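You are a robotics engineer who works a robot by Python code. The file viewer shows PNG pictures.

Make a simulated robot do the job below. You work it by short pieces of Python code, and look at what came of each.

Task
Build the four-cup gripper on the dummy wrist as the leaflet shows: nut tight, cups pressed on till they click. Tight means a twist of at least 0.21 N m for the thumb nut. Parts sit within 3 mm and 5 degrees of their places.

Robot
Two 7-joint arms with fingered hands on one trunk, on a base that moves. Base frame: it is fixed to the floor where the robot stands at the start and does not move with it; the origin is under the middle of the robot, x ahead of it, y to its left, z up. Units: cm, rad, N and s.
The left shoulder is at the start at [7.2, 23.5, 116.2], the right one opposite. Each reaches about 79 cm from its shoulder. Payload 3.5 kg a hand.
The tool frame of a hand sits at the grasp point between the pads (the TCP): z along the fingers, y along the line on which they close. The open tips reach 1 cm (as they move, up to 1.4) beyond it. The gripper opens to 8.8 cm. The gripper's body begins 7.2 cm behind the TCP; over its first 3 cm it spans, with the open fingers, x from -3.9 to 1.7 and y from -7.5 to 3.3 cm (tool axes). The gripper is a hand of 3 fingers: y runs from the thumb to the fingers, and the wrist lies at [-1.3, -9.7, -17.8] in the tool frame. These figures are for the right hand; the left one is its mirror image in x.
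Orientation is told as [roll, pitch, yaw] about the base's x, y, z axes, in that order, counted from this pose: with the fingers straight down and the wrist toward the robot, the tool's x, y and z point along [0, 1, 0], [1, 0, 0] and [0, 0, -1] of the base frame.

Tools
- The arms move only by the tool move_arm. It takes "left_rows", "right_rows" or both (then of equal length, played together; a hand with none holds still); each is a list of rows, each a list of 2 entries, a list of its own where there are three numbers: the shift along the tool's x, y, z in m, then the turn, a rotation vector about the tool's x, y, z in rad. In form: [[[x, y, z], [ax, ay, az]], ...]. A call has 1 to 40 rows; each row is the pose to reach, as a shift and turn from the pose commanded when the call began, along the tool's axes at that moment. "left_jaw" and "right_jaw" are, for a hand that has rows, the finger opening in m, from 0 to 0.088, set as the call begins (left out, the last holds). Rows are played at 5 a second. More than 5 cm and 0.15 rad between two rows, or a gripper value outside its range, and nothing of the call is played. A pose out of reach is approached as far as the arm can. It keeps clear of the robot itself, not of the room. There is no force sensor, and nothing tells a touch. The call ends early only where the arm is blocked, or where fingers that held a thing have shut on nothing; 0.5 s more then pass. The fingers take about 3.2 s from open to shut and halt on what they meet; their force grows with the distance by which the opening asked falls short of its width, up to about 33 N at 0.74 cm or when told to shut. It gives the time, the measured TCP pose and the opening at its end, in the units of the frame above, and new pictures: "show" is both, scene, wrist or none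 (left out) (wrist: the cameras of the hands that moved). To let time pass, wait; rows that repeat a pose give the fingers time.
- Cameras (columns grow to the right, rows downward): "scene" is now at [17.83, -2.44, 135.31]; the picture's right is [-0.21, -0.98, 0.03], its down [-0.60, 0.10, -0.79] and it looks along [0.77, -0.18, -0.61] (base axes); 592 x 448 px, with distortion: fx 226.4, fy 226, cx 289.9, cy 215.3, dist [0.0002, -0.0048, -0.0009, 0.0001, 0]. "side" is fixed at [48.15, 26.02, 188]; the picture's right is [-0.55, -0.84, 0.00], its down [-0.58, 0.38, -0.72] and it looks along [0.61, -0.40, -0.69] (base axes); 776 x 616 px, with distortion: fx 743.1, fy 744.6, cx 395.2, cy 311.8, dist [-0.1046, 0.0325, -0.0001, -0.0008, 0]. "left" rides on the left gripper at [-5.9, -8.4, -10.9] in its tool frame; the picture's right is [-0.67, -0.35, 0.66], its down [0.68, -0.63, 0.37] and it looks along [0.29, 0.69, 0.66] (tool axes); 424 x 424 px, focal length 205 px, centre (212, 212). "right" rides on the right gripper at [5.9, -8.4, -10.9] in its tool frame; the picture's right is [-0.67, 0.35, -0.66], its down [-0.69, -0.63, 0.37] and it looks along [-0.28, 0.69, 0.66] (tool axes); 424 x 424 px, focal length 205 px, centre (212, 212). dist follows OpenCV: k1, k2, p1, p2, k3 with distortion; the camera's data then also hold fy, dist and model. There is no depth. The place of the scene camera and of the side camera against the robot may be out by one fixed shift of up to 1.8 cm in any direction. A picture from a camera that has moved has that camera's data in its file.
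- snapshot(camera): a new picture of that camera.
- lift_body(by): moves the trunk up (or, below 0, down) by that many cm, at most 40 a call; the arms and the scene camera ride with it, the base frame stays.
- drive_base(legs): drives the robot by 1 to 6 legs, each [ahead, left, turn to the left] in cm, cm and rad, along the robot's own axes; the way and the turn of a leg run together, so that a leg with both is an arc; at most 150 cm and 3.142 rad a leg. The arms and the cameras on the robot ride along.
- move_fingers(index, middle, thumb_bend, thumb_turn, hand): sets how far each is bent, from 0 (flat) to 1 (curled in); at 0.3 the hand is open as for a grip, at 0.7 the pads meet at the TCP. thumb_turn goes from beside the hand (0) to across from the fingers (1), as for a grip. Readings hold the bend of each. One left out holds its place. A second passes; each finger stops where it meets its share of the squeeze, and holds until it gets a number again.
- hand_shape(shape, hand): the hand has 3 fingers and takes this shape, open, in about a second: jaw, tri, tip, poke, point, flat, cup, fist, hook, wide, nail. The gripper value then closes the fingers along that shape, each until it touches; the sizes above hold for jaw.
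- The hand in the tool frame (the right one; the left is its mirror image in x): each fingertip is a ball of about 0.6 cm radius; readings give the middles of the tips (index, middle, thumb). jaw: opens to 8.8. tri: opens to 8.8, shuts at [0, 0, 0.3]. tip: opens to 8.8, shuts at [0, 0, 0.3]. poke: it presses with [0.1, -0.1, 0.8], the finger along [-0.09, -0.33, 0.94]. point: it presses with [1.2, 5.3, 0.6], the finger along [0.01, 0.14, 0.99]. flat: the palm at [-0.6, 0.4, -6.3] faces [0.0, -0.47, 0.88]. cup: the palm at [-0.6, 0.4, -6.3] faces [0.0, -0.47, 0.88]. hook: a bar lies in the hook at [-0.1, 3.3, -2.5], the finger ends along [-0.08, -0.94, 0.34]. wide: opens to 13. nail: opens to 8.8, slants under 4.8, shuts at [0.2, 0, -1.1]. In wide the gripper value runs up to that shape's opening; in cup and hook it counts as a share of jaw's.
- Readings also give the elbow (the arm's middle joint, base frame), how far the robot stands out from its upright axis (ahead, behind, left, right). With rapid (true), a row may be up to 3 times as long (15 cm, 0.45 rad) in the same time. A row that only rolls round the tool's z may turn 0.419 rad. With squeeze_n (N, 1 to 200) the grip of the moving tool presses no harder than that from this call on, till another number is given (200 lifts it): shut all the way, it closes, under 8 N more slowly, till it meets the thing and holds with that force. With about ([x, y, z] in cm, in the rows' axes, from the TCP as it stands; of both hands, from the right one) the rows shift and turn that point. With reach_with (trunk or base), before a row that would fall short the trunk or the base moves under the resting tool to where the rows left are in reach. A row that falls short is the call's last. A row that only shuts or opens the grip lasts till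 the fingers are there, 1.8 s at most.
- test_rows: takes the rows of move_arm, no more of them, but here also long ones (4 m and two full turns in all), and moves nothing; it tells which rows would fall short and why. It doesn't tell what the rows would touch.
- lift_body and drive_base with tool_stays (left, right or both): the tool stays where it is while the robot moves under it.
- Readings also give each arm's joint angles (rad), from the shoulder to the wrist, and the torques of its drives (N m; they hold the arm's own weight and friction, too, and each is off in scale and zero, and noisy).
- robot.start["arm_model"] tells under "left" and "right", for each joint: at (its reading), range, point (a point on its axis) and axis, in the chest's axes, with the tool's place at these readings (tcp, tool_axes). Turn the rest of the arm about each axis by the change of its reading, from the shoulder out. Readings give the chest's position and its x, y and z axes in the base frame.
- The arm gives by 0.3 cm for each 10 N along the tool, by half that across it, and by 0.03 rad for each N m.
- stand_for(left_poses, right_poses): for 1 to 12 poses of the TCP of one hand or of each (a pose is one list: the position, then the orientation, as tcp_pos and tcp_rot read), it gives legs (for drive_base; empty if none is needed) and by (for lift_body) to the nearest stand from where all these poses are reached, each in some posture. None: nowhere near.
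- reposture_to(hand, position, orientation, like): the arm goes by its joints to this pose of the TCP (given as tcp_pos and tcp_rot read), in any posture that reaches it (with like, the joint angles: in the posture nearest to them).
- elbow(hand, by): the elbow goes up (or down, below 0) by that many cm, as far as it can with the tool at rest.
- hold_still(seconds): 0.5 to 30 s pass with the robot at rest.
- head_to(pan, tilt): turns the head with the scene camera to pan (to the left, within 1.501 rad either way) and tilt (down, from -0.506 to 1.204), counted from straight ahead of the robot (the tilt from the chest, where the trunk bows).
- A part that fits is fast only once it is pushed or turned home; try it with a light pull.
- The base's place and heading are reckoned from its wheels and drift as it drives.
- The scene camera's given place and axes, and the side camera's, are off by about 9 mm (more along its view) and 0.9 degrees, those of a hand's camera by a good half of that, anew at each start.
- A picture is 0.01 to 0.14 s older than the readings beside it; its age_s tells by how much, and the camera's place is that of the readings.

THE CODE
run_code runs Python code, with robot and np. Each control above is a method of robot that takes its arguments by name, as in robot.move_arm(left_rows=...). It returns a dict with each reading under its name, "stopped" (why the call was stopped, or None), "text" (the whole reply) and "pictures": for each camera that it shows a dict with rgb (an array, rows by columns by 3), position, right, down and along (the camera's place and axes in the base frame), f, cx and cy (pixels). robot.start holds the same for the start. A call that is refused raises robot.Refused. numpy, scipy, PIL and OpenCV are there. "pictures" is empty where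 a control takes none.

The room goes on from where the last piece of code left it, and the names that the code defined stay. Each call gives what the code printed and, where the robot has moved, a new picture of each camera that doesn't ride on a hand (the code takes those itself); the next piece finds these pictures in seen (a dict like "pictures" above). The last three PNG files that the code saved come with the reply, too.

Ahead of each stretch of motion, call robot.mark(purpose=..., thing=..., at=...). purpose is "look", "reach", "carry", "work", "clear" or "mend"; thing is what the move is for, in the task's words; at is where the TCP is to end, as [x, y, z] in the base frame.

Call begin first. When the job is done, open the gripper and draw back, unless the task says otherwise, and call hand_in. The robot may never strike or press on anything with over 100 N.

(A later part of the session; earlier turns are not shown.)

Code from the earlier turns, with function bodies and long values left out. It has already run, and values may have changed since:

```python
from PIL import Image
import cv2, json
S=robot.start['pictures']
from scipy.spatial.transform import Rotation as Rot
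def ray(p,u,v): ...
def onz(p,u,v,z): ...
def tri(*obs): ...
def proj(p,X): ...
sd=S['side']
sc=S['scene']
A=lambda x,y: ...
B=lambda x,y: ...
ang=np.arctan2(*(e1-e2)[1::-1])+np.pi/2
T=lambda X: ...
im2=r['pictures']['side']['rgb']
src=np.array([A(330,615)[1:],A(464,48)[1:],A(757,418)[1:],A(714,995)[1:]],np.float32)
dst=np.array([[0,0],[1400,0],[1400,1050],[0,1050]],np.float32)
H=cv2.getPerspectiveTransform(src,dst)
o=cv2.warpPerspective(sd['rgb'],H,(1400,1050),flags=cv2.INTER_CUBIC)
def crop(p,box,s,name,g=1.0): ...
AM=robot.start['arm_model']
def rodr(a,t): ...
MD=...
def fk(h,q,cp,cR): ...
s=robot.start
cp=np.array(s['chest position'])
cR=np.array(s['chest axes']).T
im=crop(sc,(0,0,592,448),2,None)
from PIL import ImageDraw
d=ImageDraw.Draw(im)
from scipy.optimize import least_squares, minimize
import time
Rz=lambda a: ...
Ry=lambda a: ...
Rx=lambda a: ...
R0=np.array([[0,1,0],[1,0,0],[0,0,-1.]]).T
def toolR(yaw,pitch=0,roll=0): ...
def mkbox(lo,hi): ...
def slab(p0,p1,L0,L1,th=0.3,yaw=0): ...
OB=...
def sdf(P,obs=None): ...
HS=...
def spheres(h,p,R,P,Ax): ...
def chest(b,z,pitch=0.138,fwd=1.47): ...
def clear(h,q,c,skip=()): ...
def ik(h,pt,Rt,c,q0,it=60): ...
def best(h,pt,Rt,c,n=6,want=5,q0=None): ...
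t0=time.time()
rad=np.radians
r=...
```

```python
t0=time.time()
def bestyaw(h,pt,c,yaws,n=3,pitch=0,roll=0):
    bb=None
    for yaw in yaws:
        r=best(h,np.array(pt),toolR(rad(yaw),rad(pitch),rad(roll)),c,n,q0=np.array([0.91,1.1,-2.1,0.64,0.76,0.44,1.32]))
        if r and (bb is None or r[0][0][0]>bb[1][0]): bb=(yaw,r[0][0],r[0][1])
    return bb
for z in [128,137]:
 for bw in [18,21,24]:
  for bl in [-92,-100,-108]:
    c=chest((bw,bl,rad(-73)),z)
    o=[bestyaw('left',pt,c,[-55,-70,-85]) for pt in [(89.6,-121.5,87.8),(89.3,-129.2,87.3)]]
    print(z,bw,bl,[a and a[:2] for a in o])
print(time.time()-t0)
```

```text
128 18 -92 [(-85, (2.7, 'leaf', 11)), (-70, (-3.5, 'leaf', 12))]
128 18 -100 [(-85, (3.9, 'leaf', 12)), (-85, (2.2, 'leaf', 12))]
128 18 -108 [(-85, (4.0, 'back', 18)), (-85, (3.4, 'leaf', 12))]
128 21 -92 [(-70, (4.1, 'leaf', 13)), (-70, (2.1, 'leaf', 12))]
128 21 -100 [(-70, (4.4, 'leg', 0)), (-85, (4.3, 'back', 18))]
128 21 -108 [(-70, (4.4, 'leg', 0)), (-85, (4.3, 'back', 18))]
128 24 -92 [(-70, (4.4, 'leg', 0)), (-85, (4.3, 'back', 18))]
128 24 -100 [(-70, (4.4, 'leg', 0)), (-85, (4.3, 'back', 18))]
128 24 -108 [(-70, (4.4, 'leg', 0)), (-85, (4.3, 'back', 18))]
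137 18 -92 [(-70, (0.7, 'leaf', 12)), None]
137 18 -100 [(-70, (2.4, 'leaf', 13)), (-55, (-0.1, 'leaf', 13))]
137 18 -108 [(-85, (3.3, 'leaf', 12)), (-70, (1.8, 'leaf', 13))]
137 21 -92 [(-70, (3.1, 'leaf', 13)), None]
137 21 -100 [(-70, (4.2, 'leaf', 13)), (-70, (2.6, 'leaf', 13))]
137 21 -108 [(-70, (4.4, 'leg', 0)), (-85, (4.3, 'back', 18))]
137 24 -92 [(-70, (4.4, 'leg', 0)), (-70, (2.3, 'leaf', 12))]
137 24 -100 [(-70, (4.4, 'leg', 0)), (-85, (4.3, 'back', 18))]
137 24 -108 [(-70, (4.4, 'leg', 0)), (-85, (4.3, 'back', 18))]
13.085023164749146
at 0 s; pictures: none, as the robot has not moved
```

```python
robot.mark(purpose='reach',thing='hub behind the leaflet',at=[44.4,14.6,114.9])
r=robot.lift_body(by=12);print(r['text'])
robot.mark(purpose='look',thing='floor and base beside the bench',at=[44.4,14.6,114.9])
r=robot.head_to(pan=-1.0,tilt=1.2);print(r['text'])
pd=r['pictures']['scene'];crop(pd,(0,0,592,448),2,'a.png',1.3)
```

```text
clock: 2.1
left_tcp_pos: [44.46, 14.68, 114.73]
left_tcp_rot: [0.0, 0.008, 0.0]
left_opening: 8.77
left_shape: jaw
left_bend: [0.3, 0.3, 0.3, 0.97]
left_fingertips: [[-0.48, 4.92, 0.22], [0.88, 5.03, 0.26], [-0.02, -5.01, 0.11]]
left_joint angles: [1.501, 1.141, -1.244, 2.203, 1.604, -1.696, 1.962]
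left_joint torques: [11.13, 3.96, 5.67, -0.01, -0.26, -0.16, 0.11]
left_elbow: [26.4, 43.21, 133.77]
right_tcp_pos: [44.78, -13.75, 116.18]
right_tcp_rot: [-0.001, 0.006, 0.001]
right_opening: 8.78
right_shape: jaw
right_bend: [0.3, 0.3, 0.3, 0.97]
right_fingertips: [[0.44, 4.84, 0.19], [-0.93, 4.99, 0.26], [0.04, -5.05, 0.09]]
right_joint angles: [1.695, 1.147, -1.428, 2.18, -2.447, 1.576, -2.115]
right_joint torques: [16.42, 3.42, 3.0, -0.86, -0.23, -0.14, 0.0]
right_elbow: [25.98, -42.32, 138.0]
trunk travel left (down, up): [-34.9, 10.6]
robot x, y, heading: [-0.0, -0.02, -0.007]
stands out: [51.1, 23.0, 49.8, 49.0]
chest position: [-1.64, 0.01, 127.4]
chest axes: [[0.9994, 0.0, -0.034], [0.0, 1.0, -0.0001], [0.034, 0.0001, 0.9994]]
head pan, tilt: [-0.209, 0.522]
clock: 3.6
left_tcp_pos: [44.39, 14.66, 114.86]
left_tcp_rot: [0.0, 0.006, 0.001]
left_opening: 8.77
left_shape: jaw
left_bend: [0.3, 0.3, 0.3, 0.97]
left_fingertips: [[-0.48, 4.92, 0.22], [0.88, 5.03, 0.26], [-0.02, -5.01, 0.11]]
left_joint angles: [1.501, 1.143, -1.243, 2.206, 1.606, -1.696, 1.963]
left_joint torques: [11.16, 4.04, 5.42, -0.15, -0.29, -0.1, 0.11]
left_elbow: [26.45, 43.58, 133.91]
right_tcp_pos: [44.64, -13.65, 116.16]
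right_tcp_rot: [-0.001, 0.005, 0.001]
right_opening: 8.78
right_shape: jaw
right_bend: [0.3, 0.3, 0.3, 0.97]
right_fingertips: [[0.44, 4.84, 0.19], [-0.93, 4.99, 0.26], [0.04, -5.05, 0.09]]
right_joint angles: [1.696, 1.148, -1.426, 2.183, -2.445, 1.578, -2.114]
right_joint torques: [16.42, 2.8, 2.94, -0.71, -0.29, -0.13, 0.04]
right_elbow: [25.98, -42.32, 138.0]
trunk travel left (down, up): [-34.9, 10.6]
robot x, y, heading: [-0.0, -0.02, -0.007]
stands out: [51.1, 23.0, 49.9, 49.0]
chest position: [-1.65, -0.0, 127.39]
chest axes: [[0.9994, 0.0, -0.0339], [0.0, 1.0, 0.0], [0.0339, 0.0, 0.9994]]
head pan, tilt: [-0.998, 1.199]
at 4 s; pictures: scene, side, a.png
```

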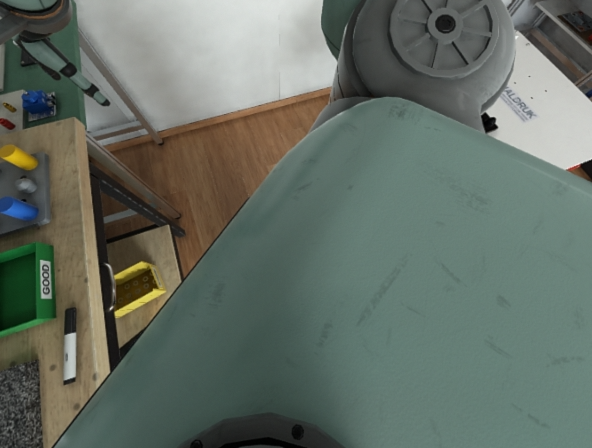

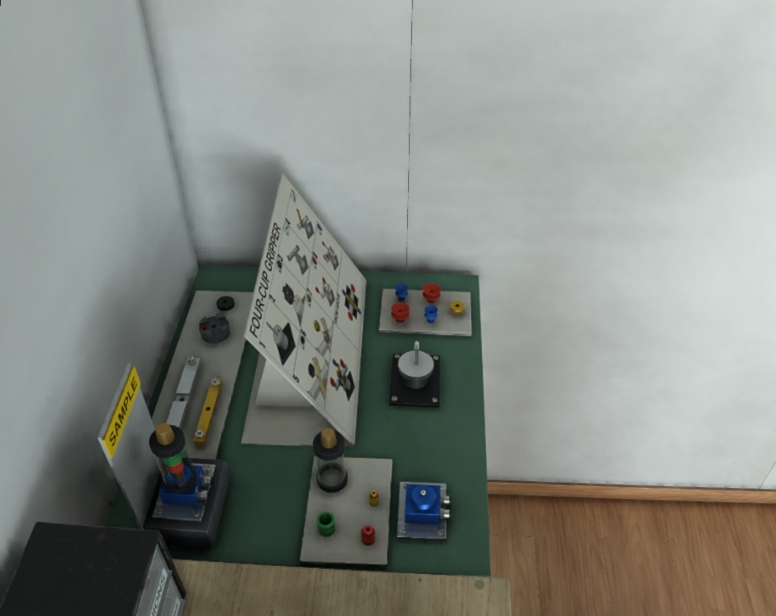

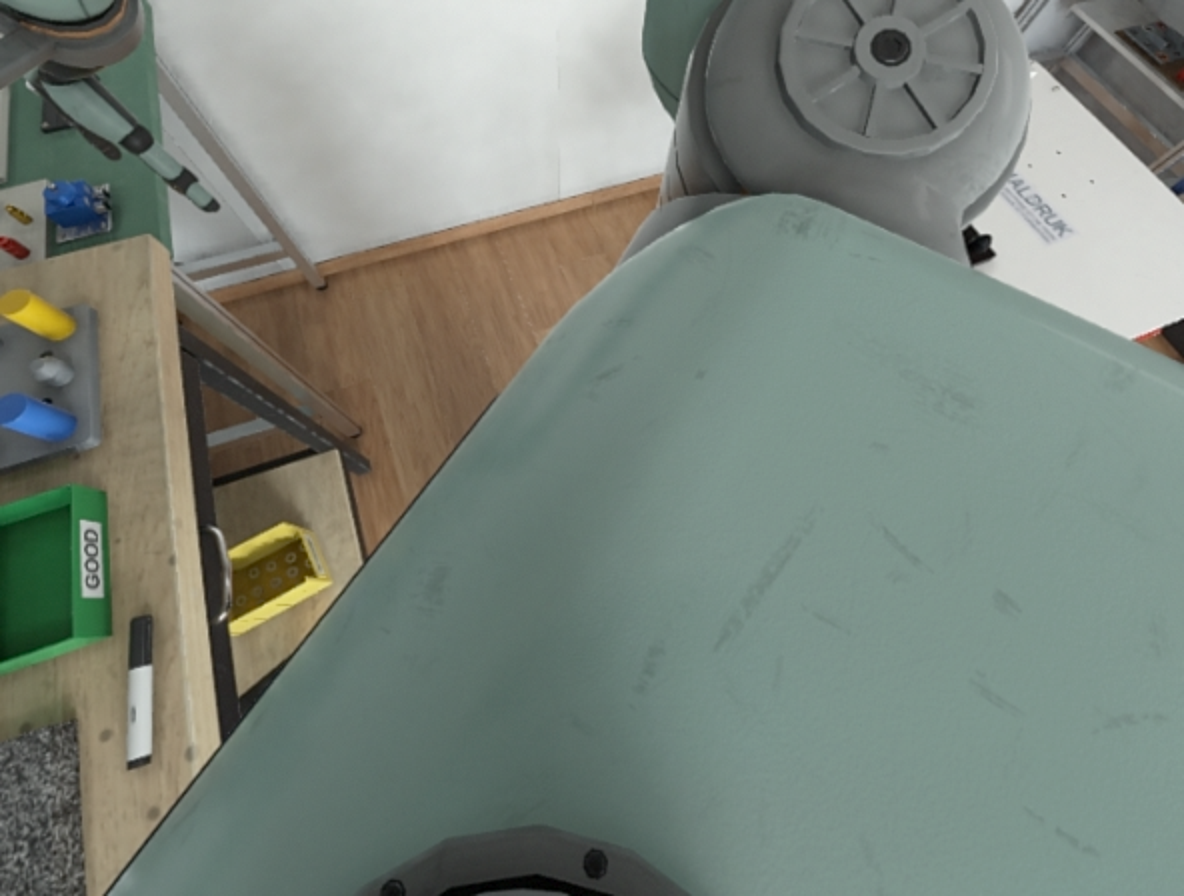

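```python
print(pd['position'])
for n,(u,v),z in [('leg far',(161,144),0),('leg near',(179,217),0),('woodleg',(183,234),0),('wall',(300,102),0),('woodcorner',(76,117),90.5)]:
    print(n,T(onz(pd,u,v,z)))
for z in [127.4,132]:
 for bw in [20,23,26]:
  for bl in [-90,-96,-102]:
    c=chest((bw,bl,rad(-90)),z,0.034,-1.65)
    o=[bestyaw('left',pt,c,[-70,-85,-100]) for pt in [(89.6,-121.5,87.8),(89.3,-129.2,87.3)]]
    o+=[bestyaw('left',pt,c,[0],4,0,-12) for pt in [(91.6,-99,87.2),(86.3,-98,87.2)]]
    print(z,bw,bl,[a and a[:2] for a in o])
```

```text
[  4.43  -5.64 142.85]
leg far [  45.71 -141.16    0.  ]
leg near [ 44.8  -78.97   0.  ]
woodleg [ 44.75 -66.52   0.  ]
wall [ -67.84 -145.23    0.  ]
woodcorner [ 36.51 -73.52  90.5 ]
127.4 20 -90 [(-85, (3.9, 'leaf', 12)), (-70, (1.3, 'leaf', 12)), (0, (2.2, 'back', 6)), None]
127.4 20 -96 [(-85, (4.0, 'back', 18)), (-85, (3.1, 'leaf', 12)), (0, (2.2, 'back', 6)), None]
127.4 20 -102 [(-85, (4.0, 'back', 18)), (-85, (3.9, 'leaf', 12)), (0, (0.9, 'leaf', 14)), None]
127.4 23 -90 [(-70, (4.4, 'leg', 0)), (-85, (3.9, 'leaf', 11)), (0, (2.2, 'back', 6)), None]
127.4 23 -96 [(-70, (4.4, 'leg', 0)), (-85, (4.3, 'back', 18)), (0, (2.0, 'leaf', 14)), (0, (1.1, 'leaf', 18))]
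127.4 23 -102 [(-70, (4.4, 'leg', 0)), (-85, (4.3, 'back', 18)), (0, (1.8, 'leaf', 14)), None]
127.4 26 -90 [(-70, (4.4, 'leg', 0)), (-85, (4.3, 'back', 18)), (0, (2.2, 'back', 6)), (0, (1.0, 'leaf', 18))]
127.4 26 -96 [(-70, (4.4, 'leg', 0)), (-85, (4.3, 'back', 18)), (0, (2.2, 'back', 6)), None]
127.4 26 -102 [(-70, (4.4, 'leg', 0)), (-85, (4.3, 'back', 18)), (0, (2.2, 'back', 6)), None]
132 20 -90 [(-85, (3.4, 'leaf', 12)), (-70, (0.5, 'leaf', 12)), (0, (2.2, 'back', 6)), None]
132 20 -96 [(-85, (4.0, 'back', 18)), (-85, (2.4, 'leaf', 12)), (0, (1.6, 'leaf', 14)), (0, (1.2, 'leaf', 18))]
132 20 -102 [(-85, (4.0, 'back', 18)), (-85, (3.6, 'leaf', 12)), (0, (2.2, 'back', 6)), None]
132 23 -90 [(-70, (4.4, 'leg', 0)), (-85, (3.0, 'leaf', 11)), (0, (2.2, 'back', 6)), (0, (1.2, 'leaf', 18))]
132 23 -96 [(-70, (4.4, 'leg', 0)), (-85, (4.3, 'back', 18)), (0, (2.2, 'back', 6)), (0, (1.2, 'leaf', 18))]
132 23 -102 [(-70, (4.4, 'leg', 0)), (-85, (4.3, 'back', 18)), (0, (2.2, 'back', 6)), None]
132 26 -90 [(-70, (4.4, 'leg', 0)), (-85, (4.3, 'back', 18)), (0, (2.2, 'back', 6)), (0, (1.2, 'leaf', 18))]
132 26 -96 [(-70, (4.4, 'leg', 0)), (-85, (4.3, 'back', 18)), (0, (2.2, 'back', 6)), (0, (1.2, 'leaf', 18))]
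132 26 -102 [(-70, (4.4, 'leg', 0)), (-85, (4.3, 'back', 18)), (0, (2.2, 'back', 6)), (0, (0.7, 'leaf', 15))]
at 4 s; pictures: none, as the robot has not moved
```

```python
def snap(c): return robot.snapshot(camera=c)['pictures'][c]
pl=snap('left');pr=snap('right')
crop(pl,(0,0,424,424),2,'a.png');crop(pr,(0,0,424,424),2,'b.png')
for z in [95,100,105]: print(T(onz(S['left'],122,385,z)),onz(S['left'],122,385,z))
```

```text
[ 59.22 -12.04  95.  ] [44.81 40.54 95.  ]
[ 51.03 -15.18 100.  ] [ 42.48  32.09 100.  ]
[ 42.84 -18.32 105.  ] [ 40.16  23.63 105.  ]
at 4 s; pictures: a.png, b.png
```

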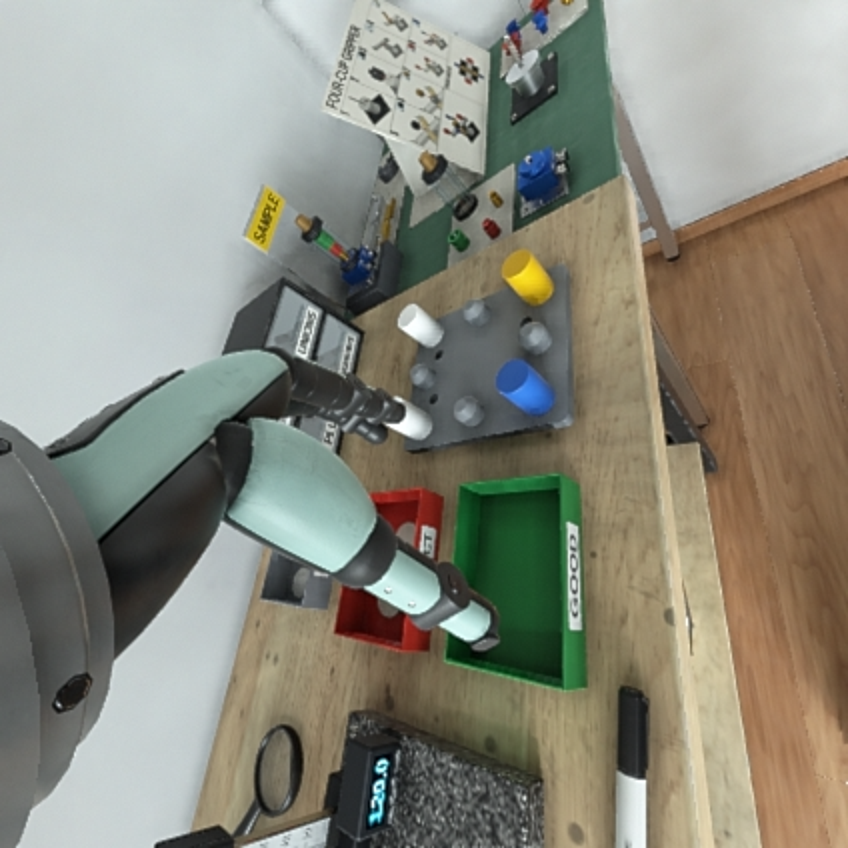

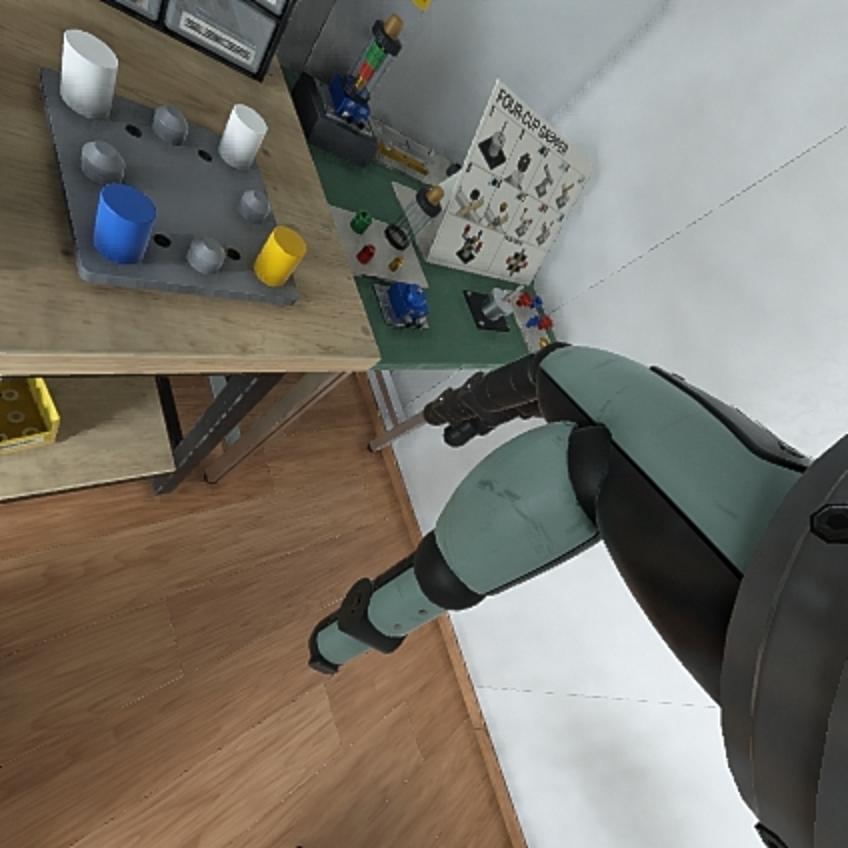

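```python
RT=Rz(ang)   # table -> base
Bf=lambda X:(RT@np.array(X,float))
def mark(purpose,thing,at): robot.mark(purpose=purpose,thing=thing,at=[round(float(a),1) for a in Bf(at)])
mark('reach','hub behind the leaflet',(25,-122,115))
r=robot.head_to(pan=0.9,tilt=0.6)
r=robot.drive_base(legs=[[20,-6,-0.628],[58,9,0]]);print(r['text'])
last=r
def basepose(r):
    x,y,h=r['robot x, y, heading'];t=T(np.array([x,y,0]));return t[0],t[1],h-ang
print(basepose(r))
```

```text
clock: 11.3
left_tcp_pos: [115.21, -53.05, 115.02]
left_tcp_rot: [0.0, -0.002, -0.628]
left_opening: 8.77
left_shape: jaw
left_bend: [0.3, 0.3, 0.3, 0.97]
left_fingertips: [[-0.48, 4.92, 0.22], [0.88, 5.03, 0.26], [-0.02, -5.01, 0.11]]
left_joint angles: [1.503, 1.145, -1.243, 2.21, 1.602, -1.7, 1.969]
left_joint torques: [10.37, 3.09, 5.31, -0.37, -0.41, -0.05, 0.08]
left_elbow: [117.88, -19.69, 134.09]
right_tcp_pos: [98.64, -76.29, 116.39]
right_tcp_rot: [0.001, -0.001, -0.626]
right_opening: 8.78
right_shape: jaw
right_bend: [0.3, 0.3, 0.3, 0.97]
right_fingertips: [[0.44, 4.84, 0.19], [-0.93, 4.99, 0.26], [0.04, -5.05, 0.09]]
right_joint angles: [1.698, 1.152, -1.424, 2.19, -2.45, 1.578, -2.11]
right_joint torques: [15.26, 2.47, 2.93, -1.28, -0.27, -0.2, 0.02]
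right_elbow: [66.89, -88.42, 137.96]
trunk travel left (down, up): [-34.9, 10.6]
robot x, y, heading: [70.73, -38.86, -0.632]
stands out: [50.7, 25.7, 49.8, 49.1]
chest position: [69.31, -37.72, 127.39]
chest axes: [[0.8081, -0.5882, -0.0317], [0.5885, 0.8085, 0.0001], [0.0256, -0.0188, 0.9995]]
head pan, tilt: [0.901, 0.6]
(np.float64(10.655054708517682), np.float64(-79.99563931339317), np.float64(-1.567987649123776))
at 11 s; pictures: scene, side
```

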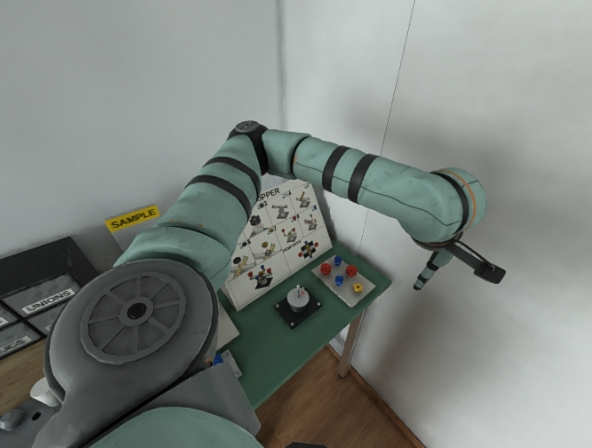

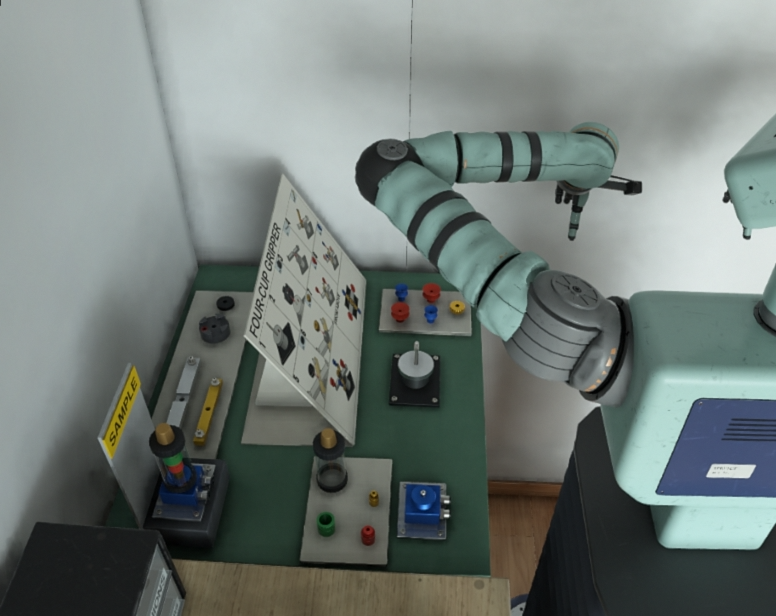

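```python
sd1=seen['side'];sc1=seen['scene']
def rchest(r): return np.array(r['chest position']),np.array(r['chest axes']).T
im=crop(sd1,(330,100,776,616),2.4,None,1.5);d=ImageDraw.Draw(im)
p,R,P,Ax=fk('left',last['left_joint angles'],*rchest(last))
tips=np.array(last['left_fingertips'])@R.T+last['left_tcp_pos']
for X in list(P)+[p]+list(tips):
    u,v=(proj(sd1,X)[0]+.5-[330,100])*2.4;d.ellipse([u-3,v-3,u+3,v+3],fill='red')
im.save('a.png')
for (u,v) in [(578,422),(598,407),(532,605),(518,597),(660,547),(620,497)]:
    print((u,v),[T(onz(sd1,u,v,z)) for z in [20,40,70,85,95,105]])
crop(sc1,(210,170,400,340),6,'b.png')
```

```text
(578, 422) [array([   4.48, -156.53,   20.  ]), array([   9.84, -140.68,   40.  ]), array([  17.88, -116.89,   70.  ]), array([  21.9, -105. ,   85. ]), array([ 24.58, -97.07,  95.  ]), array([ 27.26, -89.14, 105.  ])]
(598, 407) [array([  -2.07, -162.32,   20.  ]), array([   4.07, -145.78,   40.  ]), array([  13.28, -120.96,   70.  ]), array([  17.89, -108.55,   85.  ]), array([  20.96, -100.28,   95.  ]), array([ 24.03, -92.  , 105.  ])]
(532, 605) [array([  21.54, -101.39,   20.  ]), array([ 24.87, -92.1 ,  40.  ]), array([ 29.86, -78.16,  70.  ]), array([ 32.36, -71.19,  85.  ]), array([ 34.02, -66.55,  95.  ]), array([ 35.69, -61.9 , 105.  ])]
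(518, 597) [array([  24.74, -103.25,   20.  ]), array([ 27.68, -93.74,  40.  ]), array([ 32.11, -79.47,  70.  ]), array([ 34.32, -72.33,  85.  ]), array([ 35.79, -67.58,  95.  ]), array([ 37.27, -62.82, 105.  ])]
(660, 547) [array([ -11.8 , -117.71,   20.  ]), array([  -4.5 , -106.48,   40.  ]), array([  6.45, -89.63,  70.  ]), array([ 11.92, -81.2 ,  85.  ]), array([ 15.57, -75.58,  95.  ]), array([ 19.22, -69.96, 105.  ])]
(620, 497) [array([  -3.82, -132.01,   20.  ]), array([   2.53, -119.07,   40.  ]), array([ 12.05, -99.67,  70.  ]), array([ 16.81, -89.96,  85.  ]), array([ 19.99, -83.5 ,  95.  ]), array([ 23.16, -77.03, 105.  ])]
at 11 s; pictures: a.png, b.png
```

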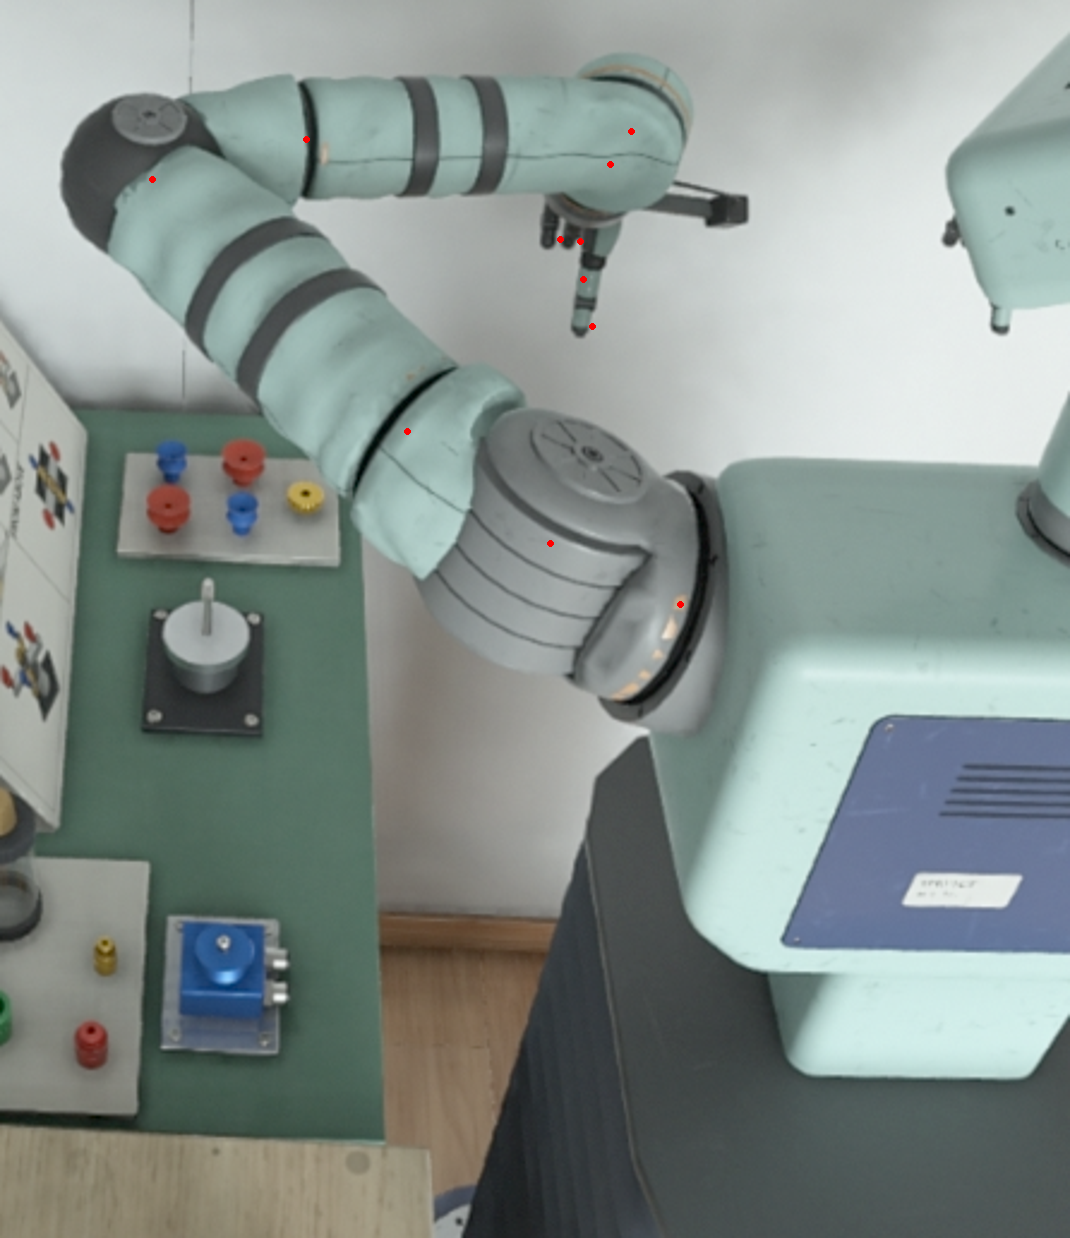

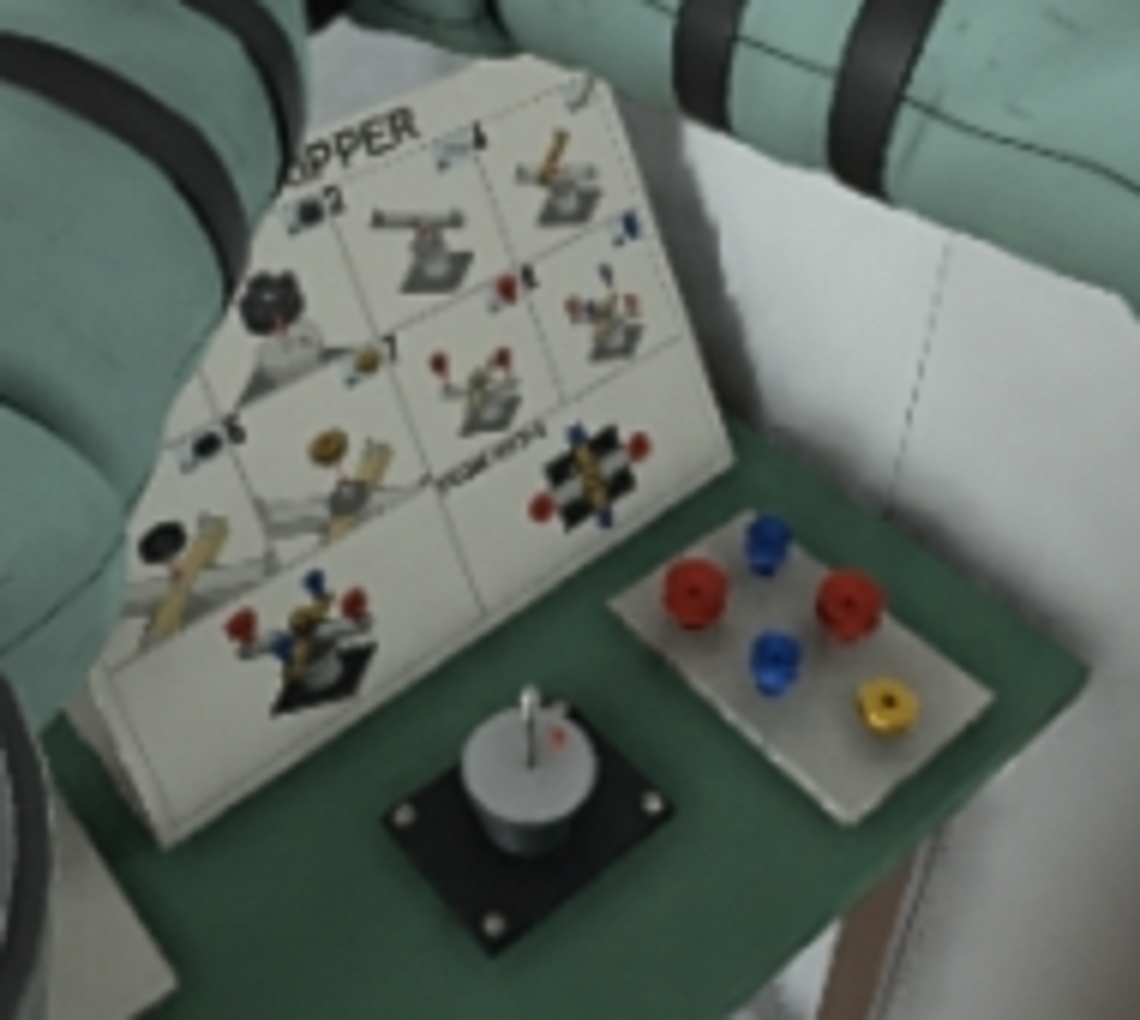

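```python
crop(sd1,(495,575,555,616),16,'a.png',1.5)
B1=lambda x,y:(sc1,210+x/6-.5,170+y/6-.5)
C0=lambda x,y:(sd,370+x/8-.5,270+y/8-.5)
for n,a,b in [('corner',(868,45),(1088,668)),('nut',(699,285),(888,701)),('studtip',(375,570),(529,690)),('screw1',(196,1026),(404,815)),('screw2',(519,1040),(494,924)),('screw3',(527,701),(653,802)),('tray',(803,177),(993,696)),('tray2',(814,502),(850,818)),('tray3',(72,478),(610,603))]:
    X,e=tri(C0(*a),B1(*b));print(n,T(X),e)
for px in [(253,409),(320,347),(391,281)]: print(T(onz(sc1,*px,86.2)))
pl=snap('left');crop(pl,(0,0,424,424),2,'b.png')
print(T(sc1['position']))
```

```text
corner [  38.46 -144.37   84.24] [0.14, 0.14]
nut [  43.2  -132.01   86.78] [0.13, 0.13]
studtip [  50.82 -113.39   95.36] [0.14, 0.14]
screw1 [  54.44 -108.11   86.06] [0.14, 0.14]
screw2 [  47.24 -108.22   85.84] [0.09, 0.09]
screw3 [  47.23 -118.6    85.73] [0.1, 0.1]
tray [  40.38 -137.82   85.27] [0.11, 0.11]
tray2 [  40.37 -125.73   85.57] [0.12, 0.12]
tray3 [  58.48 -125.9    85.33] [0.19, 0.19]
[ 37.46 -89.75  86.2 ]
[  37.63 -109.93   86.2 ]
[  37.9  -142.79   86.2 ]
[ 19.61 -87.85 148.34]
at 11 s; pictures: a.png, b.png
```

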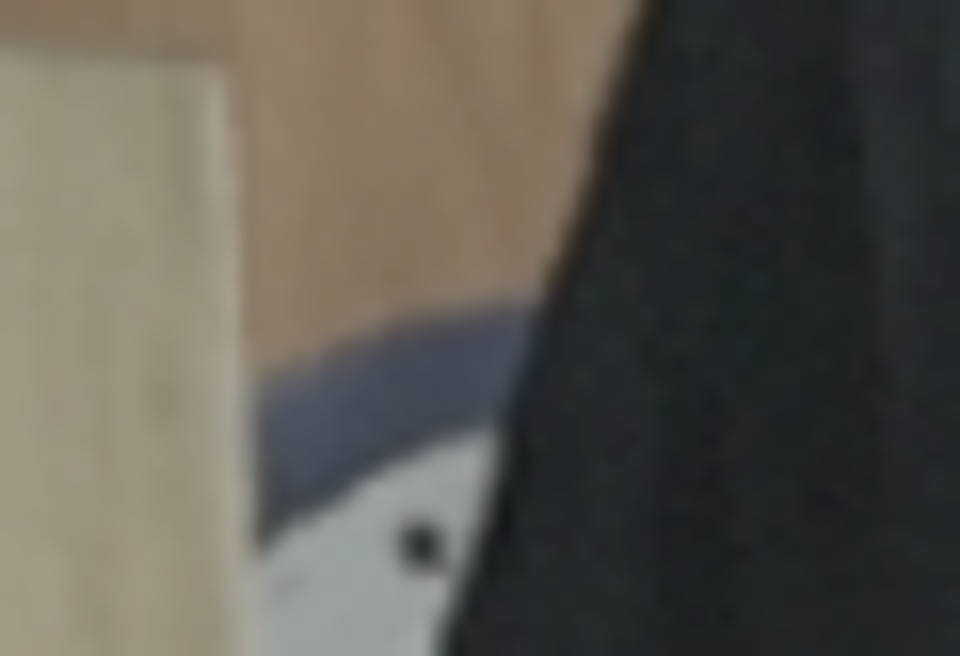

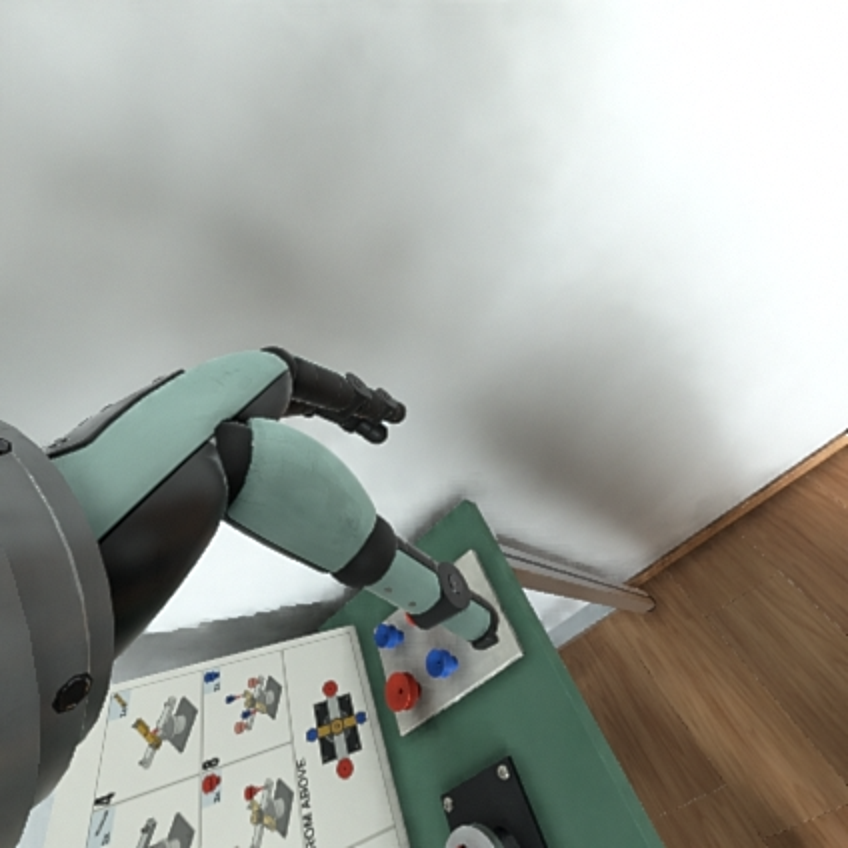

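```python
from scipy.ndimage import gaussian_filter1d
def rpose(r,h):
    return T(np.array(r[h+'_tcp_pos'])), RT.T@Rot.from_euler('xyz',r[h+'_tcp_rot']).as_matrix()@R0
def ypr(R): return np.degrees(Rot.from_matrix(R@R0.T).as_euler('xyz'))[::-1]
def tchest(r):
    c,R=rchest(r);return T(c),RT.T@R
CMD={h:rpose(last,h) for h in ['left','right']}
def path(start,wps,v=3.5,w=0.12,n=None,sm=2.0):
    """wps: list of (pos,R). Dense path, rounded corners (sm, cm), eased timing."""
    Ps=[start[0]];Rs=[start[1]];s=[0]
    p0,R0_=start
    for p1,R1 in wps:
        p1=np.array(p1,float);R1=R0_ if R1 is None else R1
        rv=Rot.from_matrix(R1@R0_.T).as_rotvec();c=max(np.linalg.norm(p1-p0)/v,np.linalg.norm(rv)/w,1e-3)
        k=max(2,int(c*20))
        for i in range(1,k+1):
            Ps.append(p0+(p1-p0)*i/k);Rs.append(Rot.from_rotvec(rv*i/k).as_matrix()@R0_);s.append(s[-1]+c/k)
        p0,R0_=p1,R1
    Ps=np.array(Ps);s=np.array(s)
    if len(wps)>1 and sm>0:
        sg=sm/v*20;m=min(len(Ps)-1,int(4*sg)+1)
        E=np.vstack([2*Ps[0]-Ps[m:0:-1],Ps,2*Ps[-1]-Ps[-2:-m-2:-1]]);Ps2=gaussian_filter1d(E,sg,axis=0,mode='nearest')[m:-m]
        Ps2[0]=Ps[0];Ps2[-1]=Ps[-1];Ps=Ps2
    if n is None: n=int(np.ceil(s[-1]+(1.6 if s[-1]>2 else 0.5 if s[-1]>0.6 else 0)))
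    wt=np.ones(n)
    if n>=4: wt[0]=wt[-1]=0.4;wt[1]=wt[-2]=0.8
    elif n>1: wt[-1]=0.6
    t=np.cumsum(wt)/wt.sum()*s[-1];t[-1]=s[-1]
    from scipy.spatial.transform import Slerp
    RR=Slerp(s,Rot.from_matrix(np.array(Rs)))(np.minimum(t,s[-1])).as_matrix()
    return [(np.array([np.interp(a,s,Ps[:,j]) for j in range(3)]),RR[i]) for i,a in enumerate(t)]
def rows(h,pa):
    p0,Rr=CMD[h]
    return [[(Rr.T@(p-p0)/100).tolist(),Rot.from_matrix(Rr.T@R).as_rotvec().tolist()] for p,R in pa]
def rep(r,h='left'):
    p,R=rpose(r,h);q=np.array(r[h+'_joint angles'])
    print(h,'t',r['clock'],'stop',r['stopped'],'pos',p,'ypr',ypr(R),'err',p-CMD[h][0],'open',r[h+'_opening'],'bend',r[h+'_bend'])
    print('   q',q,'elbow',T(np.array(r[h+'_elbow'])),'chestz',r['chest position'][2],'clear',clear(h,q,tchest(r),('table',)),'tq',r[h+'_joint torques'])
    if r['stopped']: print(r['text'][:400])
def play(h,pa,jaw=None,quiet=False,**kw):
    global last
    for i in range(0,len(pa),40):
        seg=pa[i:i+40];a={h+'_rows':rows(h,seg)}
        if jaw is not None and i==0:a[h+'_jaw']=jaw/100
        last=robot.move_arm(**a,**kw)
        CMD[h]=seg[-1]
        if last['stopped']:
            rep(last,h);CMD[h]=rpose(last,h);return last
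    if not quiet: rep(last,h)
    return last
def go(wps,h='left',jaw=None,v=3.5,w=0.12,n=None,sm=2.0,**kw):
    return play(h,path(CMD[h],wps,v,w,n,sm),jaw,**kw)
def test(wps,h='left',**k):
    pa=path(CMD[h],wps,**k)
    if len(pa)>40: pa=[pa[int(i)] for i in np.linspace(0,len(pa)-1,40)]
    print(robot.test_rows(**{h+'_rows':rows(h,pa)})['text'])
bw,bl,bh=basepose(last)
Rf=lambda x,y,z:np.array([bw,bl,0])+Rz(bh)@[x,y,z]
wl=[(Rf(28,48,121),toolR(rad(-85)))];wr=[(Rf(29,10,92),toolR(rad(-5)))]
print(CMD['left'][0],ypr(CMD['left'][1]),wl[0][0],wr[0][0])
test(wl);test(wr,'right')
print(len(path(CMD['left'],wl)),len(path(CMD['right'],wr)))
```

```text
[  25.61 -124.23  115.02] [-89.61  -0.11  -0.  ] [  58.73 -107.86  121.  ] [  20.74 -108.97   92.  ]
every row is in reach
left fingertips at the last pose, as now bent (base frame): [[125.7, -19.8, 120.9], [126.5, -18.6, 120.8], [117.5, -14.2, 121.0]]
every row is in reach
right fingertips at the last pose, as now bent (base frame): [[103.0, -43.9, 91.8], [104.1, -44.8, 91.7], [96.8, -51.7, 91.9]]
13 14
at 11 s; pictures: scene, side
```

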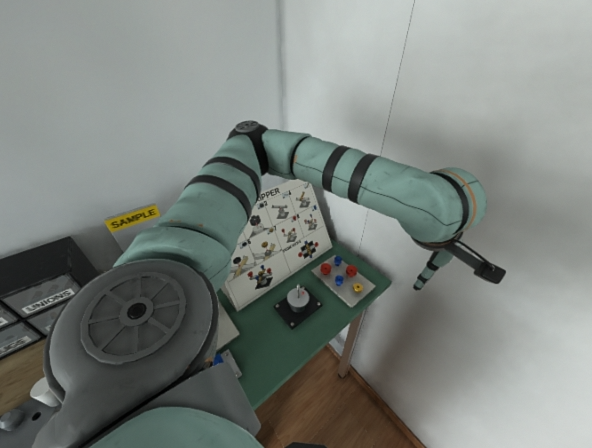

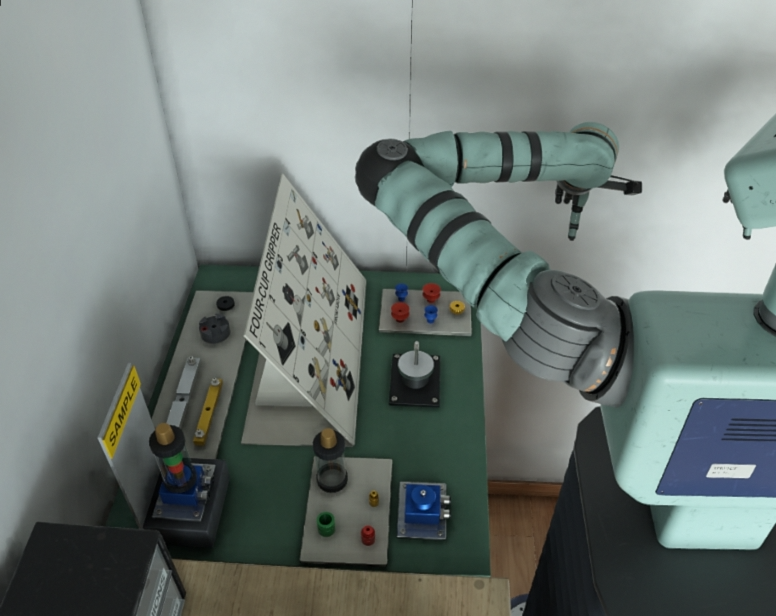

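```python
def swivel(P):
    a=P[5]-P[1];a/=np.linalg.norm(a);e=P[3]-P[1];e-=a*(e@a);u=np.array([0,0,1.])-a*a[2]
    return np.degrees(np.arctan2(np.cross(u,e)@a,u@e))
def sols(h,pt,Rt,c,sw,n=30):
    m=MD[h];out=[]
    def f(q):
        p,R,P,Ax=fk(h,q,*c);return np.r_[(pt-p),Rot.from_matrix(Rt@R.T).as_rotvec()*20,((swivel(P)-sw+180)%360-180)/5]
    for i in range(n):
        qi=np.r_[np.random.uniform([-0.5,0.3,-2.3,0.5],[2,1.5,0,2.2]),np.random.uniform(-2.7,2.7,3)]
        o=least_squares(f,qi,bounds=(m['rng'][:,0],m['rng'][:,1]),max_nfev=30)
        if o.cost<1e-3 and not any(np.abs(o.x-a).max()<0.1 for a in out): out.append(o.x)
    return out
cA=chest((20,-96,rad(-90)),127.4,0.034,-1.65)
for n,pt,yaw,roll in [('mid',(68,-124,121),-85,0),('hub above',(89.6,-121.5,118),-85,0),('hub',(89.6,-121.5,87.3),-85,0),('hub place',(50.7,-112.5,92),-202,0),('hub pre',(50.7,-112.5,99),-202,0),('silver',(91.6,-99,86.5),0,-12),('silver pl',(50.7,-117.5,93.5),180,-12),('silver pl0',(50.7,-107.5,93.5),0,-12),('gold',(86.3,-98,86.5),0,-12),('gold pl',(55,-112.5,94),-90,-12),('gold pl+',(46.4,-112.5,94),90,-12)]:
    for sw in [0,-40]:
        for q in sols('left',np.array(pt),toolR(rad(yaw),0,rad(roll)),cA,sw,20):
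            print(n,sw,q,fk('left',q,*cA)[2][3],clear('left',q,cA,('table',)))
print(swivel(fk('left',last['left_joint angles'],*tchest(last))[2]))
```

```text
hub above 0 [-0.32  2.46 -1.05  1.38  0.49  1.07  1.22] [  65.2  -103.98  148.01] (4.0, 'back', 18)
hub above 0 [-0.32  2.46 -1.05  1.38 -2.08 -1.07 -1.34] [  65.2  -103.98  148.01] (4.0, 'back', 18)
hub above -40 [ 0.59  2.3  -1.33  1.41 -0.38  0.91  1.81] [ 68.62 -94.67 144.55] (4.0, 'back', 18)
hub 0 [ 0.91  1.55 -2.4   1.1  -1.78 -0.77 -2.01] [  73.06 -107.28  127.85] (4.0, 'back', 18)
hub 0 [ 0.91  1.55 -2.4   1.1   0.95  0.78  0.73] [  73.06 -107.28  127.85] (4.0, 'back', 18)
hub -40 [-0.13  1.56 -0.79  1.11 -0.07  0.5   1.43] [ 74.17 -98.21 124.88] (3.8, 'leaf', 11)
hub place -40 [ 1.32  1.67 -2.26  2.27 -1.15  0.6   1.09] [  72.46 -107.68  133.4 ] (5.6, 'leaf', 0)
hub place -40 [ 1.32  1.67 -2.26  2.27  2.3  -0.6  -1.74] [  72.46 -107.68  133.4 ] (5.6, 'leaf', 0)
hub pre -40 [-0.75  2.14  0.02  2.35 -0.86  0.72  0.95] [  70.48 -104.55  139.94] (8.8, 'leg', 0)
hub pre -40 [-0.75  2.14  0.02  2.35  2.66 -0.72 -1.82] [  70.48 -104.55  139.94] (8.8, 'leg', 0)
silver 0 [-0.68  1.75 -0.88  1.6   2.55  0.59  0.32] [ 73.89 -94.63 131.22] (1.0, 'leaf', 14)
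silver 0 [-0.68  1.75 -0.88  1.6  -0.29 -0.58 -2.53] [ 73.89 -94.63 131.22] (1.0, 'leaf', 14)
silver -40 [-1.14  1.3   0.08  1.57  0.27 -0.48  2.56] [ 70.73 -82.68 127.53] (2.2, 'back', 6)
silver pl -40 [ 1.52  1.57 -2.39  2.13 -0.79  0.63  1.27] [  71.16 -110.88  134.64] (7.0, 'leg', 18)
silver pl -40 [ 1.52  1.57 -2.39  2.13  2.67 -0.63 -1.55] [  71.16 -110.88  134.64] (7.0, 'leg', 18)
gold 0 [-0.96  1.74 -0.61  1.79  2.57  0.78  0.14] [ 73.62 -93.37 132.21] (-0.9, 'leaf', 14)
gold 0 [-0.96  1.74 -0.61  1.79 -0.17 -0.78 -2.6 ] [ 73.62 -93.36 132.21] (-0.9, 'leaf', 14)
gold pl+ -40 [ 1.71  0.9  -2.41  2.32 -1.54  1.01  1.03] [  57.7  -126.17  134.51] (11.3, 'wall', 19)
gold pl+ -40 [ 1.71  0.9  -2.41  2.32  2.14 -1.01 -1.57] [  57.69 -126.17  134.51] (11.3, 'wall', 19)
-83.47631460937694
at 11 s; pictures: none, as the robot has not moved
```

```python
for bl_ in [-94,-101]:
  cA=chest((20,bl_,rad(-75)),127.4,0.034,-1.65);print('=====',bl_)
  for n,pt,yaw,roll,sws in [('hub above',(89.6,-122,118),-85,0,[-40,-70]),('hub',(89.6,-122,86.8),-85,0,[0,-25]),('washer',(89.3,-130,86),-80,0,[0]),('hub place',(50.7,-113,92),-202,0,[-50,-80]),('silver',(91.6,-99,86.5),0,-10,[-20,-50]),('gold',(86.3,-98,86.5),0,-12,[-20,-50,-70]),('silver pl',(50.7,-118,93.5),180,-12,[-50,-80]),('silver pl0',(50.7,-108,93.5),0,-12,[-50,-80]),('gold pl',(55,-113,94),-90,-12,[-50,-80])]:
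    for sw in sws:
        for q in sols('left',np.array(pt),toolR(rad(yaw),0,rad(roll)),cA,sw,14):
            print(n,sw,q,fk('left',q,*cA)[2][3],clear('left',q,cA,('table',)))
```

```text
===== -94
hub above -40 [-0.82  2.26  0.25  1.09 -0.46  0.95  1.97] [ 69.79 -92.7  141.7 ] (4.0, 'back', 18)
hub above -70 [ 1.63  1.8  -1.8   1.24  2.57 -1.06 -0.32] [ 72.63 -89.44 137.67] (4.0, 'back', 18)
hub above -70 [ 1.63  1.8  -1.8   1.24 -1.15  1.06  2.25] [ 72.63 -89.44 137.67] (4.0, 'back', 18)
hub -25 [ 1.03  1.26 -2.11  0.85 -2.52 -0.59 -1.54] [ 72.59 -99.98 123.87] (2.7, 'leaf', 11)
hub -25 [ 1.03  1.26 -2.11  0.85  0.32  0.59  1.3 ] [ 72.59 -99.98 123.87] (2.7, 'leaf', 11)
washer 0 [ 1.05  0.89 -2.57  0.36  0.61  0.76  1.53] [  67.86 -106.78  117.95] (-2.6, 'leaf', 11)
washer 0 [ 1.05  0.89 -2.57  0.36 -2.13 -0.76 -1.22] [  67.86 -106.78  117.95] (-2.6, 'leaf', 11)
hub place -50 [ 1.43  1.28 -2.12  2.03  2.49 -0.8  -1.68] [  71.55 -103.46  131.41] (5.6, 'leaf', 0)
hub place -50 [ 1.43  1.28 -2.12  2.03 -1.06  0.8   1.05] [  71.55 -103.46  131.41] (5.6, 'leaf', 0)
hub place -80 [ 0.68  1.31 -1.15  2.04 -1.63  1.29  1.18] [ 73.18 -95.68 121.66] (2.2, 'leaf', 21)
hub place -80 [ 0.68  1.31 -1.15  2.04  2.24 -1.29 -1.24] [ 73.18 -95.68 121.66] (2.2, 'leaf', 21)
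silver -50 [-0.46  1.54 -0.39  1.57  0.62 -0.68  2.33] [ 71.84 -78.66 125.43] (2.0, 'sample', 14)
gold -50 [-0.67  1.51 -0.23  1.78  0.46 -0.8   2.55] [ 70.78 -76.05 126.05] (1.2, 'leaf', 18)
gold -70 [-0.72  1.24  0.04  1.78  0.57 -0.9   2.18] [ 67.63 -71.96 120.94] (1.2, 'leaf', 18)
silver pl -50 [ 1.48  1.19 -2.1   1.86 -0.85  0.86  1.31] [  70.26 -106.08  131.71] (7.0, 'leg', 18)
silver pl -50 [ 1.48  1.19 -2.1   1.86  2.74 -0.86 -1.38] [  70.26 -106.08  131.71] (7.0, 'leg', 18)
silver pl -80 [ 0.85  1.24 -1.24  1.86  2.37 -1.27 -0.89] [ 72.43 -99.55 122.21] (2.9, 'leaf', 21)
silver pl -80 [ 0.85  1.24 -1.24  1.86 -1.48  1.27  1.54] [ 72.43 -99.55 122.21] (2.9, 'leaf', 21)
gold pl -50 [ 0.82  1.72 -1.68  2.42  0.07 -0.51  1.88] [ 73.85 -88.5  131.45] (6.2, 'leaf', 12)
gold pl -80 [-0.33  1.42 -0.31  2.38 -2.64  0.7  -2.51] [ 71.65 -79.4  121.95] (5.3, 'leaf', 13)
gold pl -80 [-0.33  1.42 -0.31  2.38  0.86 -0.7   0.99] [ 71.65 -79.41 121.95] (5.3, 'leaf', 13)
===== -101
hub above -40 [-0.16  2.21 -0.43  1.33 -0.4   0.92  1.87] [ 69.02 -94.29 143.71] (4.0, 'back', 18)
hub above -70 [ 1.35  2.   -1.55  1.4   2.61 -1.07 -0.39] [ 71.38 -90.48 138.06] (4.0, 'back', 18)
hub above -70 [ 1.36  2.   -1.55  1.4  -1.11  1.07  2.17] [ 71.38 -90.48 138.06] (4.0, 'back', 18)
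hub -25 [ 0.93  1.44 -2.03  1.06  0.41  0.56  1.1 ] [  73.88 -101.92  126.01] (4.0, 'leaf', 12)
hub -25 [ 0.93  1.44 -2.03  1.06 -2.45 -0.56 -1.76] [  73.88 -101.92  126.01] (4.0, 'leaf', 12)
hub place -50 [ 1.3   1.46 -2.08  2.23 -1.31  0.76  1.17] [  73.36 -104.75  131.12] (5.6, 'leaf', 0)
hub place -50 [ 1.3   1.46 -2.08  2.23  2.23 -0.75 -1.58] [  73.36 -104.76  131.12] (5.6, 'leaf', 0)
hub place -80 [ 0.3   1.41 -0.87  2.23  2.12 -1.31 -1.21] [ 73.45 -95.7  121.38] (1.9, 'leaf', 21)
hub place -80 [ 0.3   1.41 -0.87  2.23 -1.75  1.31  1.2 ] [ 73.45 -95.7  121.38] (1.9, 'leaf', 21)
silver -50 [-0.8   1.43 -0.08  1.57  0.52 -0.56  2.22] [ 69.47 -80.6  125.54] (2.2, 'back', 6)
gold -20 [-0.7   1.74 -0.57  1.79  2.79  0.67 -0.29] [ 71.86 -86.19 131.13] (1.2, 'leaf', 15)
gold -50 [-0.97  1.36  0.03  1.77  0.33 -0.67  2.43] [ 67.59 -77.62 126.13] (1.2, 'leaf', 18)
gold -70 [-0.92  1.09  0.22  1.77  0.53 -0.75  1.98] [ 63.65 -74.22 121.04] (1.2, 'leaf', 18)
silver pl -50 [ 1.42  1.37 -2.12  2.09  2.52 -0.76 -1.33] [  72.37 -108.08  132.12] (7.0, 'leg', 18)
silver pl -50 [ 1.42  1.37 -2.12  2.09 -1.02  0.76  1.42] [  72.37 -108.08  132.12] (7.0, 'leg', 18)
silver pl -80 [ 0.56  1.37 -1.03  2.09  2.25 -1.25 -0.86] [  73.57 -100.12  122.11] (2.2, 'leaf', 21)
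silver pl -80 [ 0.56  1.37 -1.03  2.09 -1.58  1.25  1.59] [  73.57 -100.12  122.1 ] (2.2, 'leaf', 21)
gold pl -50 [-0.72  1.71 -0.23  2.47  0.09 -0.43  1.63] [ 71.92 -86.36 131.  ] (6.5, 'leaf', 3)
gold pl -80 [-0.81  1.23  0.06  2.46  0.96 -0.68  0.64] [ 66.81 -77.53 121.79] (6.5, 'leaf', 3)
gold pl -80 [-0.81  1.23  0.06  2.46 -2.53  0.68 -2.85] [ 66.81 -77.53 121.79] (6.5, 'leaf', 3)
at 11 s; pictures: none, as the robot has not moved
```

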